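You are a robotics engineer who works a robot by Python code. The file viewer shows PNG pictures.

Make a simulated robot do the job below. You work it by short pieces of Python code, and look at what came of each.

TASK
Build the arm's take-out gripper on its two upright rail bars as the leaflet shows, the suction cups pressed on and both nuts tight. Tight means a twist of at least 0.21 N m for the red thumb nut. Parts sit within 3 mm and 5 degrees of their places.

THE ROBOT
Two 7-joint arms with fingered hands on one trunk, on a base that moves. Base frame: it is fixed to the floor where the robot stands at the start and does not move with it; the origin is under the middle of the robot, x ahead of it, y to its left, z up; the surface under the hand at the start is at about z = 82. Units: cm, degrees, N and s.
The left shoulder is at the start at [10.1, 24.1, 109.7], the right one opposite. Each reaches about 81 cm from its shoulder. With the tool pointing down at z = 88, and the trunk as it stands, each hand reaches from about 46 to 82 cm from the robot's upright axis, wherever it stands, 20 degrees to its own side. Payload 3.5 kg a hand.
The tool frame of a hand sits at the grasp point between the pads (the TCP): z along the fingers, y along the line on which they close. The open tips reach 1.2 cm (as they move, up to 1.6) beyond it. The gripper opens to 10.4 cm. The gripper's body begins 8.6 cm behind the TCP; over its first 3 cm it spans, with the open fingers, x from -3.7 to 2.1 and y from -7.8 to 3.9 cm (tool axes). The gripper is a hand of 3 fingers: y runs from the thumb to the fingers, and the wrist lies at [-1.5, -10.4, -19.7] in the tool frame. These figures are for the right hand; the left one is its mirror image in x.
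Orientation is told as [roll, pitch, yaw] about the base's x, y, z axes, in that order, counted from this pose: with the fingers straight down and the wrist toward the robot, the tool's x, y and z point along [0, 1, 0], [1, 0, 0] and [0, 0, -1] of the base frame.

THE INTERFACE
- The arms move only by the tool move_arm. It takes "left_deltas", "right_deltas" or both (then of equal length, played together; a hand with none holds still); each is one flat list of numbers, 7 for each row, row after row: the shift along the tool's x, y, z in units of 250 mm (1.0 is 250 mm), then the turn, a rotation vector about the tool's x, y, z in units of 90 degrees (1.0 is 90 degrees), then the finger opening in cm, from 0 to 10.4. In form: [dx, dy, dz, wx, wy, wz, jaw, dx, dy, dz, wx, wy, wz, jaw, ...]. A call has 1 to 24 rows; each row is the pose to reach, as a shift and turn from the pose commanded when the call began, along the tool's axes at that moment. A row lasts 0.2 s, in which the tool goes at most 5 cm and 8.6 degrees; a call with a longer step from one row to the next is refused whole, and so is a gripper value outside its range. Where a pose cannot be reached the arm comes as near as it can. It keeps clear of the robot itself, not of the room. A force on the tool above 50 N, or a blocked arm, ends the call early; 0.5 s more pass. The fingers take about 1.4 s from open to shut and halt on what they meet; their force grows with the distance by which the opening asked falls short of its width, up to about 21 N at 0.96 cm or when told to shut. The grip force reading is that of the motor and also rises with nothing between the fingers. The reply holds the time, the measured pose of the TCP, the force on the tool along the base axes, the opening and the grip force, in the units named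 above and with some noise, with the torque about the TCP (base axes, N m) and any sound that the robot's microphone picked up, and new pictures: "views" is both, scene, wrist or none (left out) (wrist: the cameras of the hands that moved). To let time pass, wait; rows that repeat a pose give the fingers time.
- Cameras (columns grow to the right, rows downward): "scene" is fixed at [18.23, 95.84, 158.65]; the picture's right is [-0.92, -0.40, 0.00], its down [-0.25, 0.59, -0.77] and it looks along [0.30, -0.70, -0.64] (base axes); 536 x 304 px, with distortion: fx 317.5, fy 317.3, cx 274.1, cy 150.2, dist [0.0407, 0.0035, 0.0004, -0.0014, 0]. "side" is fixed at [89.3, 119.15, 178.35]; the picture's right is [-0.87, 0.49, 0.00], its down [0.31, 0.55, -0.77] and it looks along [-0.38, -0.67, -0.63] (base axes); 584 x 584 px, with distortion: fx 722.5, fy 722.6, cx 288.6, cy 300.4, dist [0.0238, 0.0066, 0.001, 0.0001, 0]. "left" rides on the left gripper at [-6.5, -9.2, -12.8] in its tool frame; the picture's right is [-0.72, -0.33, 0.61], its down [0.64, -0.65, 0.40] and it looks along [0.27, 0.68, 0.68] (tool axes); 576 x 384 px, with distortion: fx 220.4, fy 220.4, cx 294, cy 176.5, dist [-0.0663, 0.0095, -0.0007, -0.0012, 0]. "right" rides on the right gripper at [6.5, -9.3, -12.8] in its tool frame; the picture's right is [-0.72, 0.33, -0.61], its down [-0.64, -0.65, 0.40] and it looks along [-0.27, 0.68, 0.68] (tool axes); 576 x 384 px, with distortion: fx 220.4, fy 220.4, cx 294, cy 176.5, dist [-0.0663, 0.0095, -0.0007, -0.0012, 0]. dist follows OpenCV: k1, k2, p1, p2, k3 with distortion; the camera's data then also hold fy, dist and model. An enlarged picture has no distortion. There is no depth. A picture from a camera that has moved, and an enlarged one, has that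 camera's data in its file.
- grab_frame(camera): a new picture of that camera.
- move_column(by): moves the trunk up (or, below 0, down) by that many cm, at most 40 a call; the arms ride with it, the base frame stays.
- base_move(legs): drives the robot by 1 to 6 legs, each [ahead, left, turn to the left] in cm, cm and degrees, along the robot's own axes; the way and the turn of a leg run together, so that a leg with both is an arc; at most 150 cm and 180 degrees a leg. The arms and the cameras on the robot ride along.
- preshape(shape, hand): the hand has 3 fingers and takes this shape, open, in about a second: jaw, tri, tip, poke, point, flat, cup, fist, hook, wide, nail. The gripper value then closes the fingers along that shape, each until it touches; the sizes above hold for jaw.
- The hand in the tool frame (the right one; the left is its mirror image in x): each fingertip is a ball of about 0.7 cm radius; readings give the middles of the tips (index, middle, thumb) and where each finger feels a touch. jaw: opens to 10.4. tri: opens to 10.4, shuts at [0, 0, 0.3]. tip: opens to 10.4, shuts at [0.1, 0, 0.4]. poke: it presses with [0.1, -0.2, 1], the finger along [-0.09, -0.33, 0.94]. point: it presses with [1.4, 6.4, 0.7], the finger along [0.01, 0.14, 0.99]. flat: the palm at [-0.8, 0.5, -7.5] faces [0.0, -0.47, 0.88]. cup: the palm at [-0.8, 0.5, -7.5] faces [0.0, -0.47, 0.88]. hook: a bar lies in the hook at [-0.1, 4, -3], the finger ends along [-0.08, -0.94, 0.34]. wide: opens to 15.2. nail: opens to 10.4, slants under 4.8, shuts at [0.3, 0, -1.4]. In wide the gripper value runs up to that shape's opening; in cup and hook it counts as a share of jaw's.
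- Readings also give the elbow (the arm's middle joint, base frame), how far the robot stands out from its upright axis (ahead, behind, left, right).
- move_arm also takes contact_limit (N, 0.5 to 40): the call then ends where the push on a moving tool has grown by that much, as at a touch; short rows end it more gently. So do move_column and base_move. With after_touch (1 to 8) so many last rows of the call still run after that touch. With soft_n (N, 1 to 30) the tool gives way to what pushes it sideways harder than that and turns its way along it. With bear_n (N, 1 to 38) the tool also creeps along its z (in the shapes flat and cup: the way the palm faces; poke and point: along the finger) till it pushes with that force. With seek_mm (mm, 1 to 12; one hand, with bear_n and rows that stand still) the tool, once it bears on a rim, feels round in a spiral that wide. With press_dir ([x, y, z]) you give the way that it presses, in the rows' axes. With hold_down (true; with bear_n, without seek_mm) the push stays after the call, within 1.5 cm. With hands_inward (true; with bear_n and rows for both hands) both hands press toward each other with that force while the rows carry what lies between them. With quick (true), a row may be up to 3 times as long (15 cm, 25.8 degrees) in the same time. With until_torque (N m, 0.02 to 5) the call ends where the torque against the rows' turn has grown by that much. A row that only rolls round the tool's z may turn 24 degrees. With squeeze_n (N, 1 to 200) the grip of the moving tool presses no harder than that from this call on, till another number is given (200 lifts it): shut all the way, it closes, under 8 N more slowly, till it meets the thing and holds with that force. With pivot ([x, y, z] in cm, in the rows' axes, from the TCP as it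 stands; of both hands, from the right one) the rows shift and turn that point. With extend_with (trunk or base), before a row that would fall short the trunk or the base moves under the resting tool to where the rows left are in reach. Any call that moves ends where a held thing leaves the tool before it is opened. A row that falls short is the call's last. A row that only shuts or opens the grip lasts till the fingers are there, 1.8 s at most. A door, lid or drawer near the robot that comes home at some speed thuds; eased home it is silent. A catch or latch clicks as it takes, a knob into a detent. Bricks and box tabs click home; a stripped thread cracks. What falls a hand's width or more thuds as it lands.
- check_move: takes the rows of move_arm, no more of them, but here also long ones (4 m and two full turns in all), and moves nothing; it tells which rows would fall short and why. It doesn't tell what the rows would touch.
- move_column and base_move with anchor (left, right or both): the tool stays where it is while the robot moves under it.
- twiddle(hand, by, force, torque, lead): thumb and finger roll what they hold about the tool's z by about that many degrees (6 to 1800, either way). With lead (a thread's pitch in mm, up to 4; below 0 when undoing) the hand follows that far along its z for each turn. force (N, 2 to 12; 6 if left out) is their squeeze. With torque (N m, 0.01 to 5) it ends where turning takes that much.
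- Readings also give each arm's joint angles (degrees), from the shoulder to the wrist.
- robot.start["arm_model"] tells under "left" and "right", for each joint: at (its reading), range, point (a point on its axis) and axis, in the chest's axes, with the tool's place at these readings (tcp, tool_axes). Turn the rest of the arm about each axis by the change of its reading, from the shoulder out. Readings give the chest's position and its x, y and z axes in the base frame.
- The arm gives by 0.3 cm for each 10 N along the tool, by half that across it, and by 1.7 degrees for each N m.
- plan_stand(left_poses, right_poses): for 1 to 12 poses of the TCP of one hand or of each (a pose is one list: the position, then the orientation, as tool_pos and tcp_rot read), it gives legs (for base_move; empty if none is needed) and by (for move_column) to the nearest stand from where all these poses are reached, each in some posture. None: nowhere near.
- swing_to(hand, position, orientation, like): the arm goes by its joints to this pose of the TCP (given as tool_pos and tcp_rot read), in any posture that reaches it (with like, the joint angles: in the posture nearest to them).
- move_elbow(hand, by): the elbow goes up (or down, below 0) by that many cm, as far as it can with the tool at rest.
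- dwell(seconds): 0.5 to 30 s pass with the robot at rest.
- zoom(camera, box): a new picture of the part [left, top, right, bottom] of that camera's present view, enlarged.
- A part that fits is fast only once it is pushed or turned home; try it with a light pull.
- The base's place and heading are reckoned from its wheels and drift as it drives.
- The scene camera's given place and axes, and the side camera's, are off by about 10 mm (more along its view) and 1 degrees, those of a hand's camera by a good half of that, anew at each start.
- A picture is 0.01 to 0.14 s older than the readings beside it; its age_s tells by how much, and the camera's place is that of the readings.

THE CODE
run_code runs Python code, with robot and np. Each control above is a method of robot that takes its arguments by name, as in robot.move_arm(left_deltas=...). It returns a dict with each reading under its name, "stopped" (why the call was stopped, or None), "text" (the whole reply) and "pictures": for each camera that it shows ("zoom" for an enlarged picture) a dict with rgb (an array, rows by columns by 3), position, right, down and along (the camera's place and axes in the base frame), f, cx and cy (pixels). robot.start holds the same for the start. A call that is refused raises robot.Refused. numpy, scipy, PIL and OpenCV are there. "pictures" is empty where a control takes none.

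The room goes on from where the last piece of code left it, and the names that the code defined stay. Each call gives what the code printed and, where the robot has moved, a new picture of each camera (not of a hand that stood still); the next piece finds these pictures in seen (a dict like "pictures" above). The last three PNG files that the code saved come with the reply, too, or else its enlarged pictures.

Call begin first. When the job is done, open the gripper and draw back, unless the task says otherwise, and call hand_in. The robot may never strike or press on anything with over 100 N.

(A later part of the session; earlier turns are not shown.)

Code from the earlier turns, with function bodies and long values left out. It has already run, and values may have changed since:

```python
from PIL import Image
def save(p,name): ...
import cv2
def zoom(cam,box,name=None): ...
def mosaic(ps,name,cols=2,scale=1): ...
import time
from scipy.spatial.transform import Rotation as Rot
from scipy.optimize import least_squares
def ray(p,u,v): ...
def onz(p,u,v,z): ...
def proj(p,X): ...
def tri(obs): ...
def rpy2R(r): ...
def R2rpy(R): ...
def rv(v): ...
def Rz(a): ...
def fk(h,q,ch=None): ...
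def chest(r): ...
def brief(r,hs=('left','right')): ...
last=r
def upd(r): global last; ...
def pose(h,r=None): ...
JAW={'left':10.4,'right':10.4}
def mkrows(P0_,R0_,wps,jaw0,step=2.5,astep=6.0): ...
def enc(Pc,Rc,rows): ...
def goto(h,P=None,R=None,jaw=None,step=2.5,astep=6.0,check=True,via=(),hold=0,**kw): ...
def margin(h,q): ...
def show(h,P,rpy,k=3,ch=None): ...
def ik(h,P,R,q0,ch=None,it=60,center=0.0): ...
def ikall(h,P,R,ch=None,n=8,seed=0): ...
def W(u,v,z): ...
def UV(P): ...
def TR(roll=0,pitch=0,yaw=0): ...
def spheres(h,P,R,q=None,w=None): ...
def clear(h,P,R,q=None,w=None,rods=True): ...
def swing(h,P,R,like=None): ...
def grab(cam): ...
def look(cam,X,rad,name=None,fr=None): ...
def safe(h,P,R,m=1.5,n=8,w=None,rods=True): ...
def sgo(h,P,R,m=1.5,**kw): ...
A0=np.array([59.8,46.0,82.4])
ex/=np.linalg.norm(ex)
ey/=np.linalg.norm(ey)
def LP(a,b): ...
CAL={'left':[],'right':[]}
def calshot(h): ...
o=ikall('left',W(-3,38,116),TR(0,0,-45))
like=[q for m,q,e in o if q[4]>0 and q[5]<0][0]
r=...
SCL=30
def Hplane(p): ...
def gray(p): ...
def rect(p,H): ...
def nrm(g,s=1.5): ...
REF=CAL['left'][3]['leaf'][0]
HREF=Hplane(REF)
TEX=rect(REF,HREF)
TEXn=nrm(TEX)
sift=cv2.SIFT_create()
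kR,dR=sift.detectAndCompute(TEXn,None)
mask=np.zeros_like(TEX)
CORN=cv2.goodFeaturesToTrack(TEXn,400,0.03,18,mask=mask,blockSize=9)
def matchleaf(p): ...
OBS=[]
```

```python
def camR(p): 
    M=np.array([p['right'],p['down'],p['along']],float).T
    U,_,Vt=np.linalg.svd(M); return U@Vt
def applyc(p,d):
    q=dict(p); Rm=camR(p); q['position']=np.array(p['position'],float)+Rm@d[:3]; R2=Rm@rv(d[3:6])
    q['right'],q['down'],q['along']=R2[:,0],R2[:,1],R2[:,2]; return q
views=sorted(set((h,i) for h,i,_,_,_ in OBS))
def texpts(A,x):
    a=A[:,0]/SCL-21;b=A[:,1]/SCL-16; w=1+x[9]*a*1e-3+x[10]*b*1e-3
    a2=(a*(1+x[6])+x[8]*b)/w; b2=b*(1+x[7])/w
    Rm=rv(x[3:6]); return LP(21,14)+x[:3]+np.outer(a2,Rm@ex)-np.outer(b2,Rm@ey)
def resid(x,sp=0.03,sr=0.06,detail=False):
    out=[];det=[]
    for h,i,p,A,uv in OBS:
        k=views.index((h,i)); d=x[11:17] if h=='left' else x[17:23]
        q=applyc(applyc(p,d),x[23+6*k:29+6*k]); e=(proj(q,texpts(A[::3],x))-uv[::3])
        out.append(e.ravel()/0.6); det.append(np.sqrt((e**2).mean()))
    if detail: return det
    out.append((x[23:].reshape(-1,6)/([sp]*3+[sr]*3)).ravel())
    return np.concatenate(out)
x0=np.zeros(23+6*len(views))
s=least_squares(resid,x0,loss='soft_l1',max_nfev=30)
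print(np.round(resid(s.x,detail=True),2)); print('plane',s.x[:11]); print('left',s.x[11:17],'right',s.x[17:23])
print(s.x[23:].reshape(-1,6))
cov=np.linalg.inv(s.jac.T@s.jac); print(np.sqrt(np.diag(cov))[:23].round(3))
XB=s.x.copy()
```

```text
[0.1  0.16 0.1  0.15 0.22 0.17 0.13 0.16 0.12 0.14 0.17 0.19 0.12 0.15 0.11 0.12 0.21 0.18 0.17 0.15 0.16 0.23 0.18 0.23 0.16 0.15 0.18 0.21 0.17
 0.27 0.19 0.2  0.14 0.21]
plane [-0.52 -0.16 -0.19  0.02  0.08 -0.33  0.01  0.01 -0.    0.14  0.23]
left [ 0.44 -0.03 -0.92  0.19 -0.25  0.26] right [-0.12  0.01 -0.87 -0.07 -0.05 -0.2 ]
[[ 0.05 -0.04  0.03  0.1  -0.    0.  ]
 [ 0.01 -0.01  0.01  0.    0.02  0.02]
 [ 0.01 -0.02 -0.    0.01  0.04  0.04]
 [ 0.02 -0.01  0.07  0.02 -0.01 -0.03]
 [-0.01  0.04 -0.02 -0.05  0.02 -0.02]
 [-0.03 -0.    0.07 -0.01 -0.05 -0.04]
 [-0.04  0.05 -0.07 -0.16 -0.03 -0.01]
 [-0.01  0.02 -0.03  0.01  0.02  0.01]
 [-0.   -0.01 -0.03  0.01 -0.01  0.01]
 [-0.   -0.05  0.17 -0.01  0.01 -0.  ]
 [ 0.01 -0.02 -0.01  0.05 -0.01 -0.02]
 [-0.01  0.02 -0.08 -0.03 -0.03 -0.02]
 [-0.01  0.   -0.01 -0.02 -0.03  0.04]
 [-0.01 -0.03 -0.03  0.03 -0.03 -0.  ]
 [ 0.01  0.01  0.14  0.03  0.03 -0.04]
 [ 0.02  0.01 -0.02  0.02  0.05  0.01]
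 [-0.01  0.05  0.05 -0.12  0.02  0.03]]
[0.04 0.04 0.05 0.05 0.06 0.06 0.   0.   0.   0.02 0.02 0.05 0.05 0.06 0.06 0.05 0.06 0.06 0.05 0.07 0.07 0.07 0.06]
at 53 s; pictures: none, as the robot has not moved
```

```python
def resid2(x,sp=0.05,sr=0.08,detail=False):
    out=[];det=[];y=x[-6:];x=x[:-6]
    for h,i,p,A,uv in OBS:
        k=views.index((h,i)); d=x[11:17] if h=='left' else x[17:23]; yy=y[:3] if h=='left' else y[3:]
        q=applyc(applyc(p,d),x[23+6*k:29+6*k]); sc=q['f']/220.4; q['cx']+=yy[1]*sc;q['cy']+=yy[2]*sc; q['f']*=1+yy[0]/100
        e=(proj(q,texpts(A[::3],x))-uv[::3])
        out.append(e.ravel()/0.3); det.append(np.sqrt((e**2).mean()))
    if detail: return det
    out.append((x[23:].reshape(-1,6)/([sp]*3+[sr]*3)).ravel())
    return np.concatenate(out)
s2=least_squares(resid2,np.r_[XB,np.zeros(6)],max_nfev=20)
print(np.round(resid2(s2.x,detail=True),2)); print('left',s2.x[11:17],'right',s2.x[17:23],s2.x[-6:])
cov=np.linalg.inv(s2.jac.T@s2.jac); sd=np.sqrt(np.diag(cov)); print(sd[11:23],sd[-6:])
for k,(h,i) in enumerate(views):
    c=CAL[h][i]; d=s2.x[23+6*k:29+6*k]; Rm=camR(c['fr']); P,R=c['pose']
    print(h,i,d,'world',Rm@d[:3],Rm@d[3:],'cam in tool',R.T@(c['fr']['position']-P))
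```

```text
[0.1  0.12 0.1  0.14 0.21 0.16 0.13 0.16 0.11 0.14 0.16 0.18 0.11 0.14 0.11 0.12 0.2  0.19 0.16 0.12 0.16 0.22 0.17 0.23 0.16 0.14 0.18 0.2  0.17
 0.26 0.18 0.19 0.14 0.2 ]
left [ 0.41 -0.07 -0.98  0.22 -0.23  0.28] right [-0.12  0.07 -0.83 -0.11 -0.03 -0.18] [ 0.12 -0.07 -0.31 -0.11  0.04  0.5 ]
[0.05 0.05 0.07 0.06 0.06 0.05 0.06 0.06 0.1  0.06 0.06 0.06] [0.09 0.12 0.14 0.19 0.22 0.21]
left 0 [ 0.06 -0.06  0.04  0.09 -0.03  0.02] world [ 0.03 -0.08 -0.04] [-0.02 -0.08 -0.06] cam in tool [ -6.19  -9.24 -12.98]
left 1 [-0.01 -0.03  0.01 -0.    0.04  0.01] world [ 0.   -0.03  0.01] [ 0.02  0.03 -0.02] cam in tool [ -6.5   -9.21 -12.99]
left 2 [ 0.04 -0.04 -0.04 -0.    0.02  0.05] world [-0.07  0.02  0.02] [ 0.02 -0.03 -0.04] cam in tool [ -6.54  -9.17 -12.78]
left 3 [ 0.02 -0.01  0.08  0.03 -0.01 -0.03] world [ 0.05 -0.05 -0.04] [-0.04 -0.01 -0.01] cam in tool [ -6.36  -9.36 -13.04]
left 4 [-0.    0.04 -0.02 -0.06  0.01 -0.01] world [-0.01  0.04  0.01] [0.02 0.01 0.06] cam in tool [ -6.56  -9.21 -12.84]
left 5 [-0.06 -0.02  0.1  -0.02 -0.01 -0.07] world [ 0.09 -0.05 -0.05] [-0.01  0.04  0.06] cam in tool [ -6.46  -9.39 -12.88]
left 6 [-0.05  0.1  -0.09 -0.09 -0.03 -0.01] world [-0.09  0.1   0.05] [0.05 0.03 0.07] cam in tool [ -6.52  -9.11 -12.88]
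left 7 [-0.01  0.03 -0.03  0.02  0.01  0.02] world [-0.01  0.04  0.01] [ 0.01 -0.01 -0.03] cam in tool [ -6.33  -9.26 -12.8 ]
left 8 [ 0.   -0.   -0.05  0.03 -0.    0.01] world [-0.02  0.04  0.02] [-0.02 -0.01 -0.02] cam in tool [ -6.42  -9.24 -12.71]
right 0 [ 0.01 -0.05  0.13 -0.02 -0.   -0.02] world [ 0.12  0.01 -0.06] [-0.02  0.02  0.  ] cam in tool [  6.57  -9.48 -12.87]
right 1 [ 0.02 -0.04 -0.03  0.04 -0.02 -0.03] world [-0.02  0.02  0.05] [-0.02 -0.01  0.04] cam in tool [  6.56  -9.33 -12.84]
right 2 [-0.02  0.04 -0.13  0.    0.   -0.01] world [-0.13  0.02  0.04] [-0.01 -0.    0.  ] cam in tool [  6.54  -9.17 -12.74]
right 3 [-0.01 -0.03 -0.02 -0.06 -0.04  0.04] world [-0.01  0.02  0.03] [ 0.01  0.08 -0.01] cam in tool [  6.57  -9.33 -12.84]
right 4 [-0.02 -0.06 -0.06 -0.02 -0.01 -0.01] world [0.01 0.07 0.05] [-0.    0.03  0.  ] cam in tool [  6.56  -9.31 -12.75]
right 5 [ 0.03  0.04  0.12  0.09 -0.   -0.02] world [ 0.08 -0.09 -0.05] [-0.01 -0.06  0.07] cam in tool [  6.7   -9.35 -12.97]
right 6 [ 0.01  0.05 -0.05  0.06  0.05  0.01] world [-0.05 -0.04  0.01] [ 0.01 -0.08  0.  ] cam in tool [  6.73  -9.21 -12.74]
right 7 [-0.03  0.05  0.05 -0.09  0.02  0.04] world [ 0.03 -0.02 -0.07] [-0.    0.04 -0.09] cam in tool [  6.68  -9.35 -12.99]
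at 53 s; pictures: none, as the robot has not moved
```

```python
c=CAL['right'][0]
for p in [c['fr']]+c['leaf']+[c[k] for k in ['stand','blue','rack','black','gL','gR']]: print(p['position'],p['along']*100,p['age_s'])
for i in range(10):
    r=upd(robot.dwell(seconds=0.5)); f=grab('right'); P,R=pose('right')
    print(r['clock'],r['right_tool_pos'],r['right_tcp_rot'],f['position'],R.T@(f['position']-P),r['left_tool_pos'],r['chest position'],r['robot x, y, heading'])
```

```text
[ 27.04   7.8  126.54] [ 71.18 -20.31 -67.25] 0.051
[ 27.04   7.8  126.54] [ 71.18 -20.31 -67.25] 0.051
[ 27.04   7.8  126.54] [ 71.18 -20.31 -67.25] 0.051
[ 27.04   7.8  126.54] [ 71.18 -20.31 -67.25] 0.051
[ 27.04   7.8  126.54] [ 71.18 -20.31 -67.25] 0.051
[ 27.04   7.8  126.54] [ 71.18 -20.31 -67.25] 0.051
[ 27.04   7.8  126.54] [ 71.18 -20.31 -67.25] 0.051
[ 27.04   7.8  126.54] [ 71.18 -20.31 -67.25] 0.051
[ 27.04   7.8  126.54] [ 71.18 -20.31 -67.25] 0.051
53.4 [38.7, -0.57, 98.94] [-0.6, -19.7, 25.1] [ 23.89   0.02 107.95] [  6.68  -9.35 -12.99] [48.26, 54.84, 115.94] [-5.92, 24.8, 121.4] [-10.35, 26.1, -15.1]
53.9 [38.7, -0.57, 98.94] [-0.6, -19.7, 25.1] [ 23.89   0.02 107.95] [  6.68  -9.35 -12.99] [48.26, 54.84, 115.94] [-5.92, 24.8, 121.4] [-10.35, 26.1, -15.1]
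54.5 [38.7, -0.57, 98.94] [-0.6, -19.7, 25.1] [ 23.89   0.02 107.95] [  6.68  -9.35 -12.99] [48.26, 54.84, 115.94] [-5.92, 24.8, 121.4] [-10.35, 26.1, -15.1]
55.0 [38.7, -0.57, 98.94] [-0.6, -19.7, 25.1] [ 23.89   0.02 107.95] [  6.68  -9.35 -12.99] [48.26, 54.84, 115.94] [-5.92, 24.8, 121.4] [-10.35, 26.1, -15.1]
55.5 [38.7, -0.57, 98.94] [-0.6, -19.7, 25.1] [ 23.89   0.01 107.95] [  6.67  -9.36 -12.99] [48.26, 54.84, 115.94] [-5.92, 24.8, 121.4] [-10.35, 26.1, -15.1]
56.0 [38.7, -0.57, 98.94] [-0.6, -19.7, 25.1] [ 23.89   0.02 107.95] [  6.68  -9.35 -12.99] [48.26, 54.84, 115.94] [-5.92, 24.8, 121.4] [-10.35, 26.1, -15.1]
56.5 [38.7, -0.57, 98.94] [-0.6, -19.7, 25.1] [ 23.89   0.02 107.95] [  6.68  -9.35 -12.99] [48.26, 54.84, 115.94] [-5.92, 24.8, 121.4] [-10.35, 26.1, -15.1]
57.0 [38.7, -0.57, 98.94] [-0.6, -19.7, 25.1] [ 23.89   0.02 107.95] [  6.68  -9.35 -12.99] [48.26, 54.84, 115.94] [-5.92, 24.8, 121.4] [-10.35, 26.1, -15.1]
57.5 [38.7, -0.57, 98.94] [-0.6, -19.7, 25.1] [ 23.89   0.02 107.95] [  6.68  -9.35 -12.99] [48.26, 54.84, 115.94] [-5.92, 24.8, 121.4] [-10.35, 26.1, -15.1]
58.0 [38.7, -0.57, 98.94] [-0.6, -19.7, 25.1] [ 23.89   0.02 107.95] [  6.68  -9.35 -12.99] [48.26, 54.84, 115.94] [-5.92, 24.8, 121.4] [-10.35, 26.1, -15.1]
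at 58 s; pictures: scene, side
```

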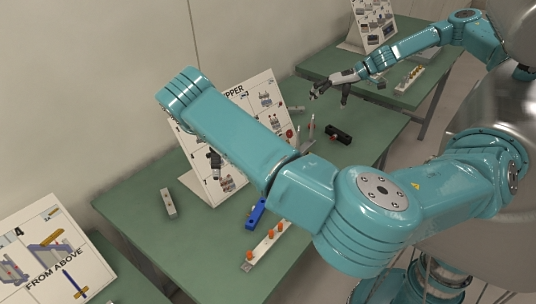

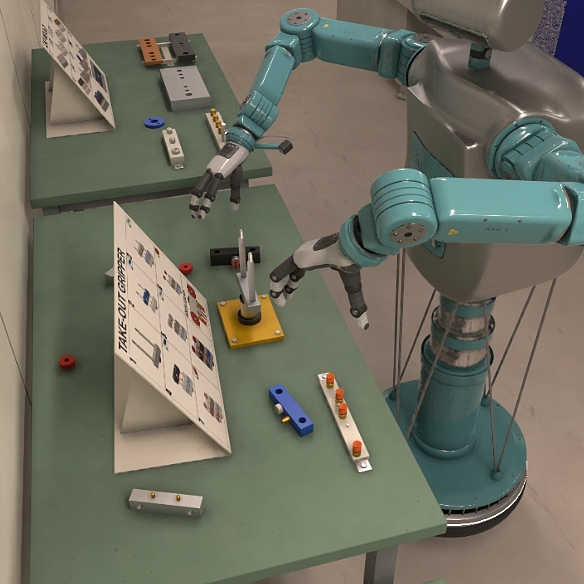

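```python
from scipy.ndimage import map_coordinates, gaussian_filter
CORR={'left':XB[11:17].copy(),'right':XB[17:23].copy()}
NOMP={'left':np.array([-6.5,-9.25,-12.83]),'right':np.array([6.5,-9.25,-12.83])}
NOMR={h:Rot.from_matrix([c['pose'][1].T@camR(c['fr']) for c in CAL[h]]).mean().as_matrix() for h in CAL}
def calv(h,i,key):
    k=views.index((h,i)); return applyc(applyc(CAL[h][i][key],CORR[h]),s2.x[23+6*k:29+6*k])
# primitives: ('box',c,half) ('cyl',c0,c1,r) ('cone',c0,c1,r0,r1) ('circ',c,n,r)
def basis(n):
    n=np.array(n,float);n/=np.linalg.norm(n);a=np.cross(n,[0.3,0.5,0.81]);a/=np.linalg.norm(a);return a,np.cross(n,a),n
def occl(prims,X,o):
    hid=np.zeros(len(X),bool); D=o-X; D=D/np.linalg.norm(D,axis=1)[:,None]
    ts=np.r_[np.arange(0.06,1,0.08),np.arange(1,14,0.2)]
    Q=X[:,None]+D[:,None]*ts[None,:,None]
    for p in prims:
        if p[0]=='box': hid|=(np.abs(Q-p[1])<np.array(p[2])-0.012).all(2).any(1)
        elif p[0] in('cyl','cone'):
            c0=np.array(p[1],float);ax=np.array(p[2],float)-c0;l=np.linalg.norm(ax);ax/=l;t=(Q-c0)@ax
            r=p[3]+(p[-1]-p[3])*t/l
            hid|=((t>0.012)&(t<l-0.012)&(np.linalg.norm(Q-c0-t[...,None]*ax,axis=2)<r-0.02)).any(1)
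    return hid
def samples(prims,o,ns=14):
    X=[];T=[]
    def circ(c,n,r):
        a,b,_=basis(n);th=np.linspace(0,2*np.pi,2*ns,endpoint=False)
        X.append(np.array(c)+r*(np.outer(np.cos(th),a)+np.outer(np.sin(th),b)));T.append(np.outer(-np.sin(th),a)+np.outer(np.cos(th),b))
    for p in prims:
        if p[0]=='box':
            c=np.array(p[1],float);hf=np.array(p[2],float)
            for k in range(3):
                for s1 in(-1,1):
                    for s2_ in(-1,1):
                        x=np.zeros((ns,3));x[:,k]=np.linspace(-.85,.85,ns);x[:,(k+1)%3]=s1;x[:,(k+2)%3]=s2_
                        X.append(c+x*hf);T.append(np.tile(np.eye(3)[k],(ns,1)))
        elif p[0] in('cyl','cone'):
            c0=np.array(p[1],float);c1=np.array(p[2],float);ax=(c1-c0)/np.linalg.norm(c1-c0)
            v=o-c0;v-=ax*(v@ax);dist=np.linalg.norm(v);v/=dist;w=np.cross(ax,v);t=np.linspace(.1,.9,ns)[:,None]
            r=p[3]+(p[-1]-p[3])*t; cs=np.clip(r/dist,0,.99)
            for sg in(-1,1): X.append(c0+(c1-c0)*t+r*(cs*v+sg*np.sqrt(1-cs**2)*w));T.append(np.tile(ax,(ns,1)))
        elif p[0]=='circ': circ(*p[1:])
    return np.vstack(X),np.vstack(T)
def prep(p):
    if 'g' not in p:
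        p['g']=[gaussian_filter(np.sqrt(p['rgb'][...,k].astype(float)+10),1.0) for k in range(3)]
    return p['g']
def efit(model,x0,pics,ranges=(10,6,3,2),free=None,thr=0.06,prior=None,verbose=True,maskf=None):
    # model(x)-> prims,P,R
    x=np.array(x0,float); free=list(range(len(x))) if free is None else free
    def pts(x,p):
        pr,P,R=model(x); o=R.T@(p['position']-P); X,T=samples(pr,o); return pr,o,X,X@R.T+P,T@R.T
    for rg in ranges:
        data=[]
        for p in pics:
            pr,o,Xl,X,T=pts(x,p); uv=proj(p,X); t=proj(p,X+T*0.01)-uv; t/=np.linalg.norm(t,axis=1)[:,None]+1e-9; n=t[:,::-1]*[1,-1]
            Hh,Ww=p['rgb'].shape[:2]; ok=~occl(pr,Xl,o)&(uv[:,0]>rg+2)&(uv[:,0]<Ww-rg-3)&(uv[:,1]>rg+2)&(uv[:,1]<Hh-rg-3)
            if maskf is not None: ok&=maskf(p,Xl,uv)
            idx=np.where(ok)[0]
            if len(idx)==0: continue
            ss=np.arange(-rg-1,rg+1.01,0.25); G=0
            for g in prep(p):
                pr_=0
                for dt in(-2,0,2):
                    Q=uv[idx,None]+n[idx,None]*ss[None,:,None]+t[idx,None]*dt
                    pr_=pr_+map_coordinates(g,[Q[...,1],Q[...,0]],order=1,mode='nearest')/3
                G=G+(pr_[:,8:]-pr_[:,:-8])**2/4
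            G=np.sqrt(G/3); s_=ss[4:-4]; Gw=G*np.exp(-(s_/rg)**2*0.7); j=Gw.argmax(1); good=(G[np.arange(len(j)),j]>thr)&(j>0)&(j<len(s_)-1)
            idx=idx[good]; data.append((p,idx,uv[idx]+n[idx]*s_[j[good]][:,None],n[idx]))
        def f(y):
            z=x.copy();z[free]=y
            o=[((np.atleast_2d(proj(p,pts(z,p)[3][idx]))-m)*n).sum(1) for p,idx,m,n in data if len(idx)]
            if prior is not None: o.append(((z-np.array(x0))/np.array(prior))[free])
            return np.concatenate(o)
        s=least_squares(f,x[free],loss='cauchy',f_scale=max(0.7,rg/4),max_nfev=12,diff_step=None); x[free]=s.x
    if verbose: print('fit',x.round(3).tolist(),'n',len(s.fun),'med',np.median(np.abs(s.fun)).round(2))
    return x
def overlay(p,model,x,col=(0,255,0),im=None):
    pr,P,R=model(x); o=R.T@(p['position']-P); X,T=samples(pr,o); v=~occl(pr,X,o); uv=np.atleast_2d(proj(p,X[v]@R.T+P))
    im=np.ascontiguousarray(p['rgb'].astype(np.uint8)).copy() if im is None else im
    for u in uv:
        if np.abs(u).max()<3000: cv2.circle(im,(int(round(u[0]*8)),int(round(u[1]*8))),7,col,-1,cv2.LINE_AA,3)
    return im
def m_stand(x):
    # x,y,ztop of crossbar,yaw,half spacing,half w,half l,height,rod r,shoulder h,tip h,thread r
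    pr=[('box',[0,0,-x[7]/2],[x[5],x[6],x[7]/2])]
    for sg in(-1,1):
        pr+=[('cyl',[0,sg*x[4],0],[0,sg*x[4],x[9]],x[8]),('cyl',[0,sg*x[4],x[9]+0.3],[0,sg*x[4],x[10]-0.15],x[11]),('circ',[0,sg*x[4],x[10]],[0,0,1],x[11]-0.08)]
    return pr,np.array(x[:3]),Rz(x[3])
SP=[calv(h,i,'stand') for h,i in views]
for nm,ob in dict(tipL=[(0,180,160),(3,362,128),(8,180,122)],tipR=[(0,326,26),(3,423,26),(8,195,60)],c1=[(0,183,288),(3,401,295)],c2=[(0,381,177),(3,533,168)]).items():
    print(nm,tri([(SP[k],u,v) for k,u,v in ob]))
mosaic([SP[0],SP[3],SP[8],SP[7]],'a.png')
```

```text
tipL (array([ 41.69,  20.28, 101.73]), array([0.08, 0.16, 0.2 ]))
tipR (array([ 39.78,  12.48, 101.63]), array([0.18, 0.04, 0.16]))
c1 (array([43.22, 21.61, 91.05]), array([0.05, 0.05]))
c2 (array([38.31, 10.95, 89.52]), array([0.35, 0.35]))
at 58 s; pictures: a.png
```

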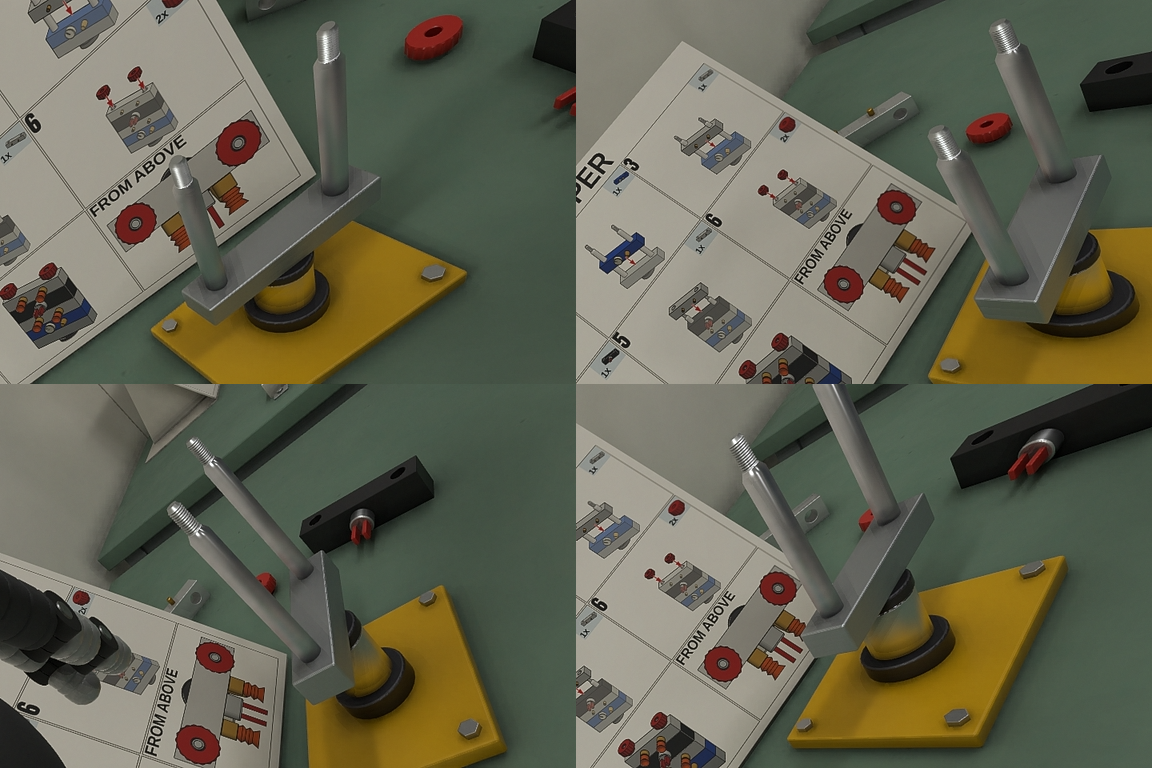

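```python
t=time.time()
xs=efit(m_stand,[40.75,16.38,90.7,-14,4.0,1.3,5.6,2.0,0.6,9.2,11.0,0.4],SP,ranges=(8,5,3,2))
print(time.time()-t)
mosaic([overlay(SP[k],m_stand,xs) for k in (0,3,8,7,10,16)],'a.png')
```

```text
fit [40.765, 16.605, 90.79, -14.91, 4.01, 1.274, 5.586, 1.895, 0.6, 0.015, 11.192, 0.362] n 4316 med 0.23
9.86575961112976
at 58 s; pictures: a.png
```

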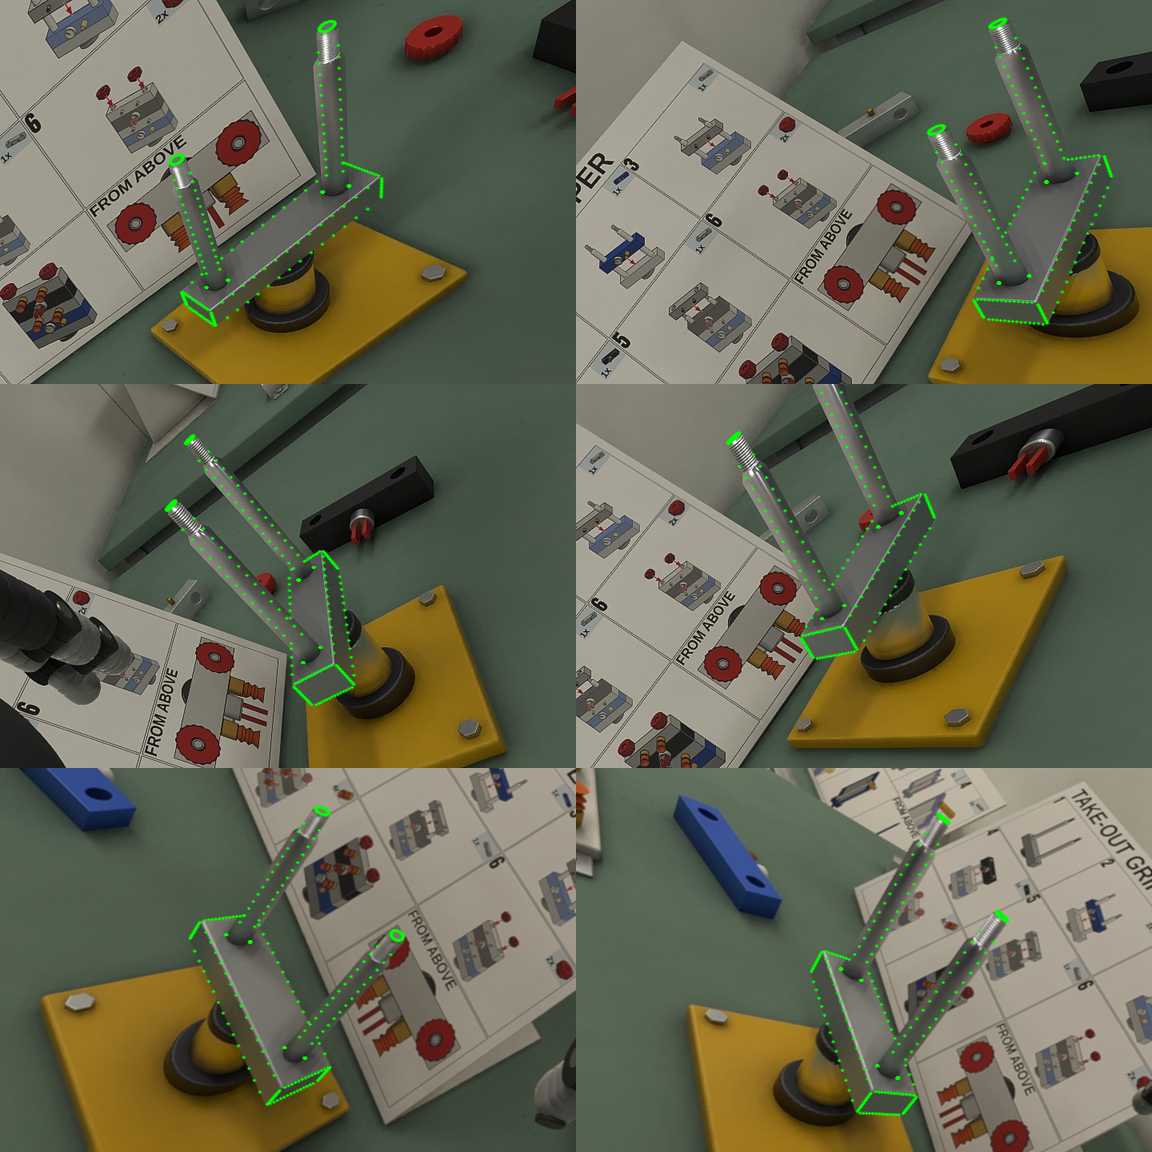

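```python
xs[8]=0.6;xs[9]=9.0;xs[11]=0.4
xs=efit(m_stand,xs,SP,ranges=(5,3,2),free=[0,1,2,3,4,5,6,7,8,10,11])
ORG=np.array([xs[0],xs[1],0]);TY=xs[3];ZB=xs[2]
# bar frame: x = back (front face at -x), y = along, z = holes
def barprims(kind,hw=1.3,hl=5.6,hh=1.0,hr=0.65):
    pr=[('box',[0,0,0],[hw,hl,hh])]
    for sg in(-1,1):
        for z in(-1,1): pr.append(('circ',[0,4*sg,z*hh],[0,0,1],hr))
    if kind=='grey':
        for sg in(-1,1): pr.append(('cyl',[-hw,2*sg,0],[-hw-0.7,2*sg,0],0.3))
    if kind=='black': pr+=[('cyl',[-hw,0,0],[-hw-1.2,0,0],1.0),('circ',[-hw-1.2,0,0],[1,0,0],0.97)]
    return pr
def m_flat(kind,back=False):
    def m(x): return barprims(kind,*x[4:8]),np.array(x[:3]),Rz(x[3])@(rv([0,90,0]) if back else np.eye(3))
    return m
def vis(key,X,hs=('left','right')):
    o=[]
    for h,i in views:
        p=calv(h,i,key);uv=proj(p,X)
        if h in hs and 100<uv[0]<476 and 80<uv[1]<304: o.append(p)
    return o
PB=vis('blue',[46,44,83]);PK=vis('black',[34,-3,83]);PGL=vis('gL',[72,51,83]);PGR=vis('gR',[57.5,-12.5,83])
print(len(PB),len(PK),len(PGL),len(PGR))
mosaic([PB[0],PB[1],PK[0],PK[-1]],'a.png'); mosaic(PGL,'b.png',4,0.5); mosaic(PGR,'c.png',4,0.5)
```

```text
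fit [40.764, 16.607, 90.791, -14.936, 4.013, 1.273, 5.586, 1.895, 0.604, 9.0, 11.189, 0.377] n 4444 med 0.25
12 10 14 16
at 58 s; pictures: a.png, b.png, c.png
```

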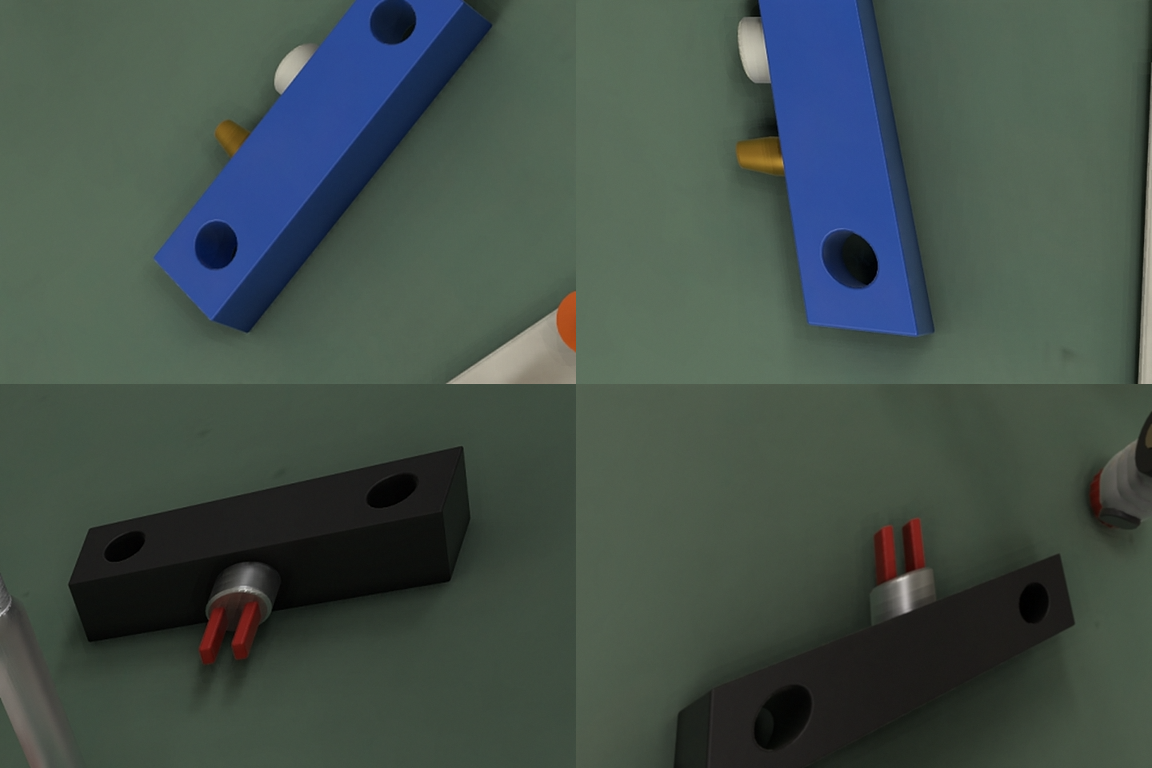

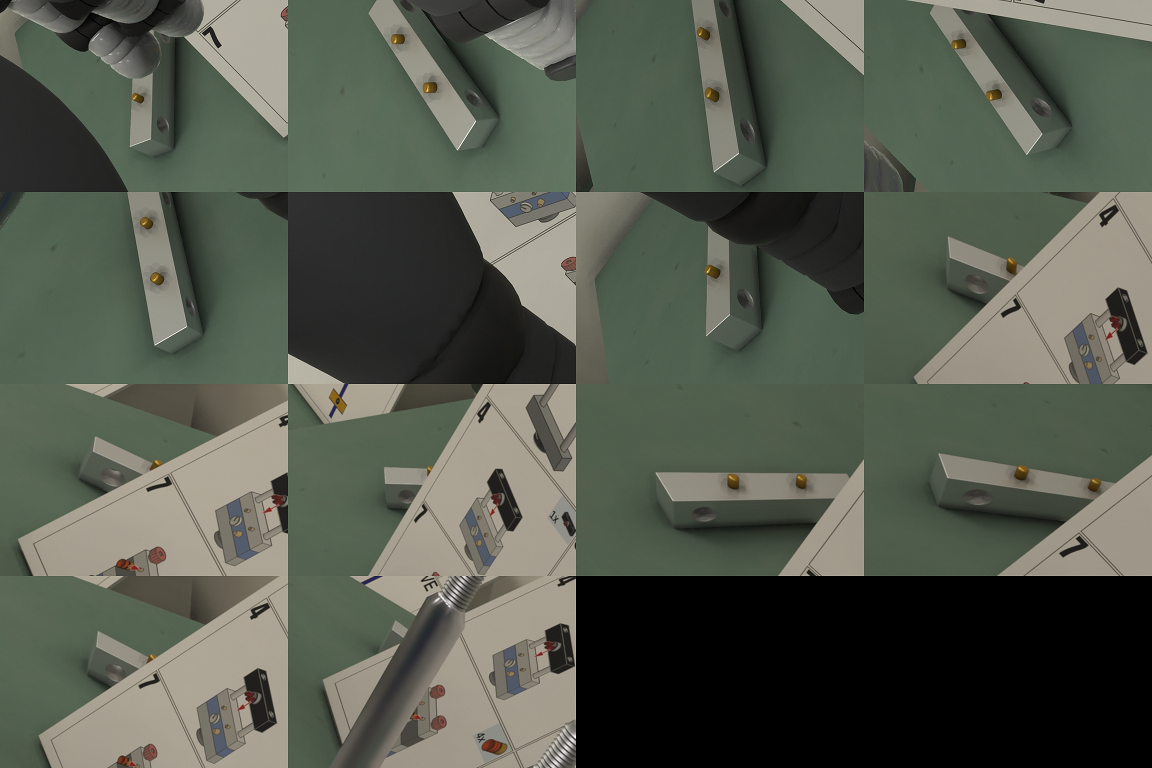

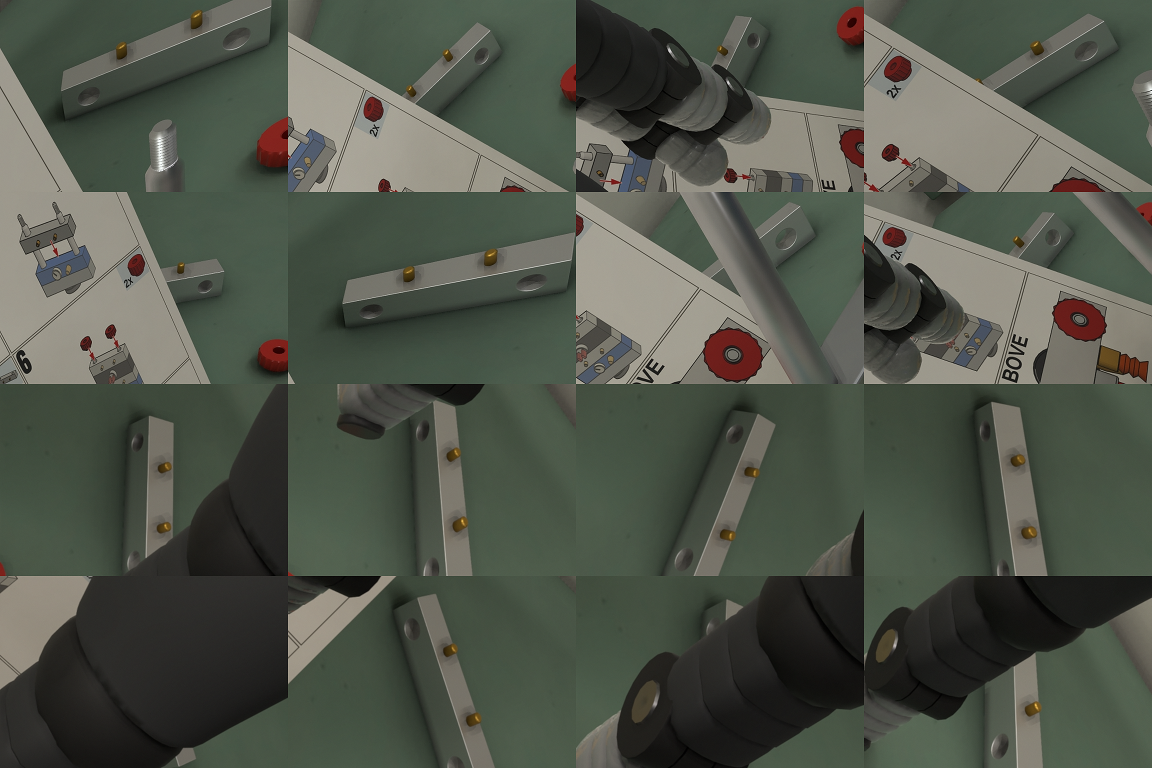

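```python
def init2(p,a,b,z,zc):
    A=onz(p,*a,z);B=onz(p,*b,z);d=B-A; print(A,B,np.linalg.norm(d))
    return [*(A+B)[:2]/2,zc,np.degrees(np.arctan2(d[1],d[0]))-90]
xb=efit(m_flat('blue'),init2(PB[0],(216,244),(393,20),84.2,83.1)+[1.3,5.6,1.1,0.65],PB,ranges=(16,10,5,3))
xk=efit(m_flat('black'),init2(PK[0],(124,162),(392,106),84.8,83.4)+[1.3,5.6,1.4,0.65],PK,ranges=(16,10,5,3))
gl=[PGL[i] for i in (1,2,3,4,10,11)]; gr=[PGR[i] for i in (0,5,10,11,13,3)]
xgl=efit(m_flat('grey',True),init2(PGL[4],(294,66),(314,176),84.6,83.3)+[1.3,5.6,0.9,0.65],gl,ranges=(16,10,5,3))
xgr=efit(m_flat('grey',True),init2(PGR[5],(240,172),(404,140),84.6,83.3)+[1.3,5.6,0.9,0.65],gr,ranges=(16,10,5,3))
mosaic([overlay(PB[0],m_flat('blue'),xb),overlay(PB[-1],m_flat('blue'),xb),overlay(PK[0],m_flat('black'),xk),overlay(PK[-1],m_flat('black'),xk),overlay(gl[0],m_flat('grey',True),xgl),overlay(gl[-1],m_flat('grey',True),xgl),overlay(gr[0],m_flat('grey',True),xgr),overlay(gr[3],m_flat('grey',True),xgr)],'a.png')
```

```text
[45.99 46.34 84.2 ] [46.09 38.35 84.2 ] 7.991347853566465
fit [46.127, 42.395, 82.931, -179.359, 1.288, 5.596, 1.081, 0.656] n 1456 med 0.26
[37.12 -5.98 84.8 ] [29.81 -2.56 84.8 ] 8.067776371730368
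fit [33.475, -4.223, 83.347, 65.007, 1.29, 5.6, 1.479, 0.649] n 1655 med 0.31
[74.25 48.48 84.6 ] [71.15 50.94 84.6 ] 3.956382687418059
fit [72.655, 49.635, 83.131, 52.028, 1.261, 5.599, 1.097, 0.688] n 1147 med 0.27
[ 58.   -12.14  84.6 ] [ 54.43 -14.05  84.6 ] 4.04336857369485
fit [56.262, -13.235, 83.153, -241.176, 1.235, 5.601, 1.115, 0.678] n 1031 med 0.27
at 58 s; pictures: a.png
```

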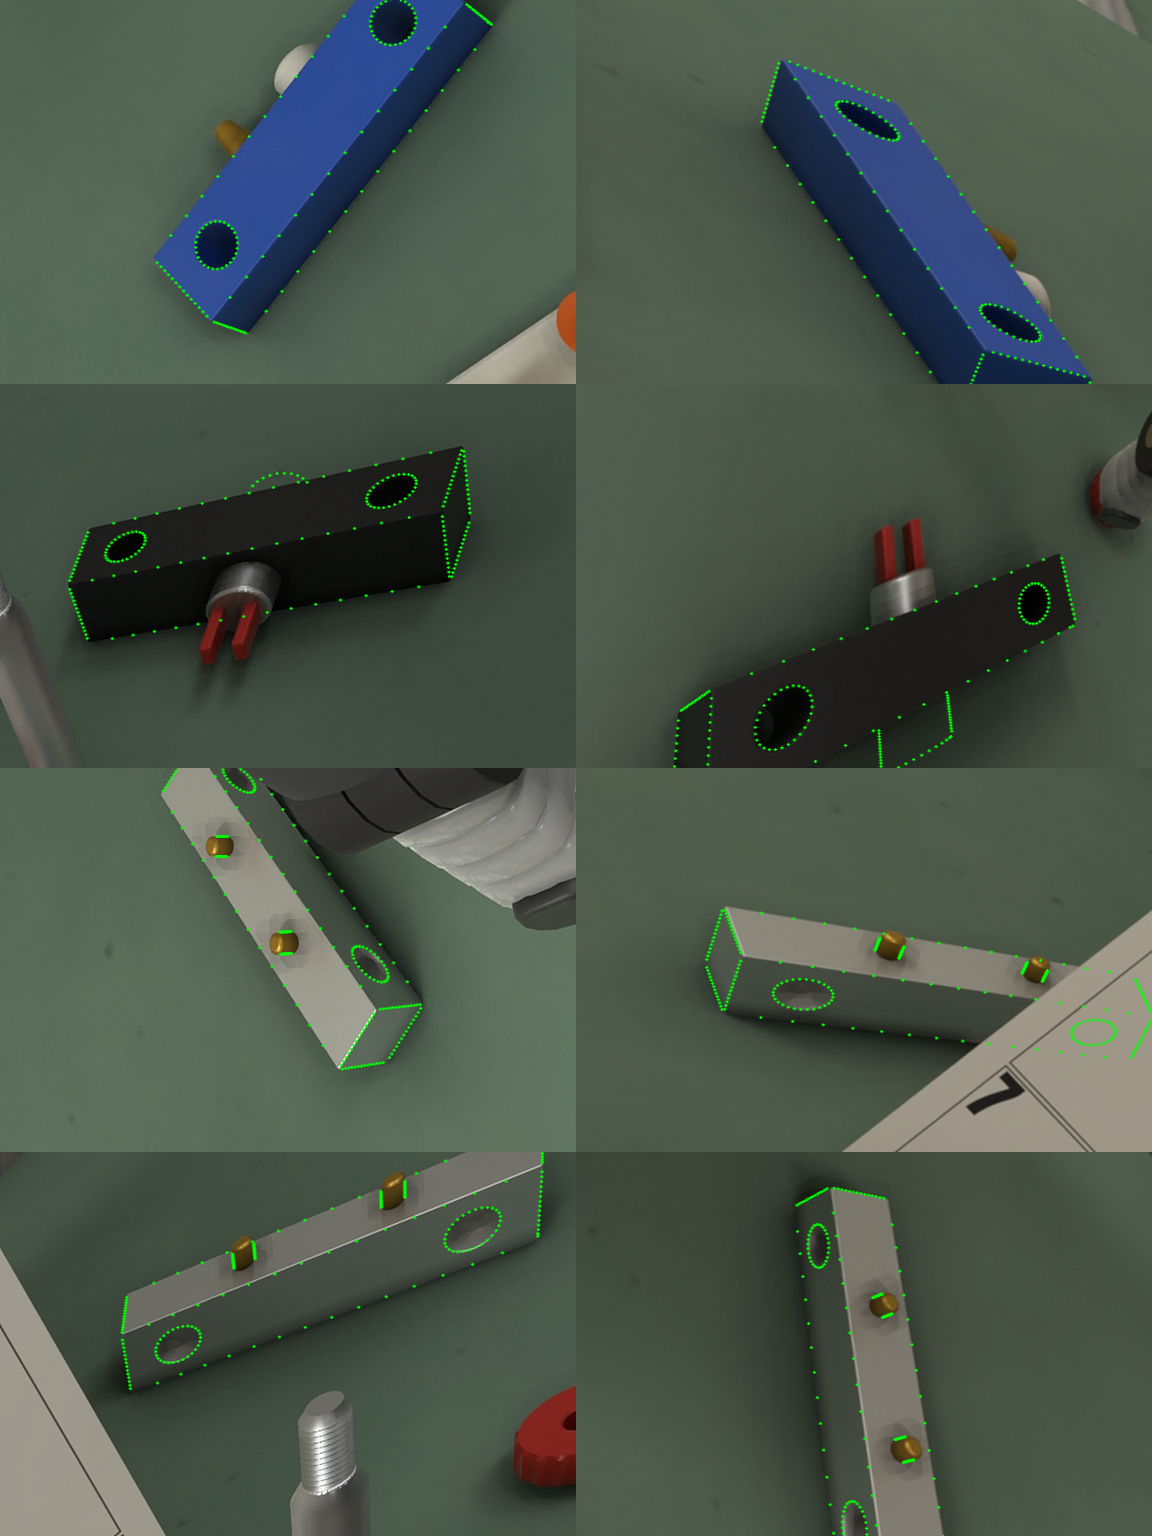

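```python
def setjaw(h,j,n=1,**kw):
    JAW[h]=j; r=upd(robot.move_arm(**{h+'_deltas':[0,0,0,0,0,0,float(j)]*n},**kw))
    if r['stopped']: print('STOPPED',r['stopped'])
    return r
def shape(h,s):
    r=upd(robot.preshape(shape=s,hand=h)); JAW[h]=15.2 if s=='wide' else 10.4; return r
ims=[];ims2=[]
Pl,Rl=pose('left')
for sh,js in [('wide',[15.2,13,11.2]),('jaw',[5,2.6]),('tri',[2.9]),('tip',[5,2.9,1.4]),('nail',[4,2.9,1.4])]:
    shape('left',sh)
    for j in js:
        r=setjaw('left',j); print(sh,j,r['left_grip_width'],r['left_fingertips'])
        if (sh,j) in [('wide',11.2),('jaw',2.6),('tri',2.9),('tip',2.9),('tip',1.4),('nail',2.9)]:
            ims.append(look('side',Pl+[0,0,5],10)); ims2.append(look('left',Pl+[0,0,1],8))
shape('left','wide')
mosaic(ims,'a.png',3,0.7); mosaic(ims2,'b.png',3,0.7)
```

```text
wide 15.2 15.13 [[-0.59, 8.32, -1.4], [1.13, 8.33, -1.29], [0.02, -8.44, -1.47]]
wide 13 13.03 [[-0.63, 7.23, -0.54], [1.09, 7.14, -0.45], [-0.04, -7.34, -0.59]]
wide 11.2 11.43 [[-0.58, 5.76, 0.25], [1.18, 6.12, 0.18], [0.02, -5.91, 0.04]]
jaw 5 4.94 [[-0.59, 3.17, 0.42], [1.08, 3.26, 0.41], [0.01, -3.31, 0.29]]
jaw 2.6 2.39 [[-0.58, 1.99, 0.41], [0.97, 1.95, 0.36], [0.07, -1.99, 0.23]]
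tri 2.9 2.96 [[-0.78, 2.06, 0.49], [0.96, 2.19, 0.38], [-0.03, -2.24, 0.28]]
tip 5 4.85 [[-0.08, 3.17, 0.38], [0.95, -0.35, -4.66], [0.05, -3.19, 0.29]]
tip 2.9 3.17 [[-0.12, 2.05, 0.4], [0.95, -0.35, -4.66], [0.02, -2.21, 0.09]]
tip 1.4 1.57 [[-0.16, 1.0, 0.27], [0.97, -0.42, -4.77], [-0.01, -1.33, 0.26]]
nail 4 4.05 [[-0.04, 2.61, -1.38], [0.91, -0.27, -4.82], [-0.07, -2.73, -1.51]]
nail 2.9 2.89 [[-0.14, 2.1, -1.37], [0.91, -0.38, -4.66], [-0.19, -2.28, -1.5]]
nail 1.4 1.37 [[-0.31, 1.4, -1.38], [0.91, -0.38, -4.66], [-0.28, -1.5, -1.51]]
at 81 s; pictures: scene, left, side, a.png, b.png
```

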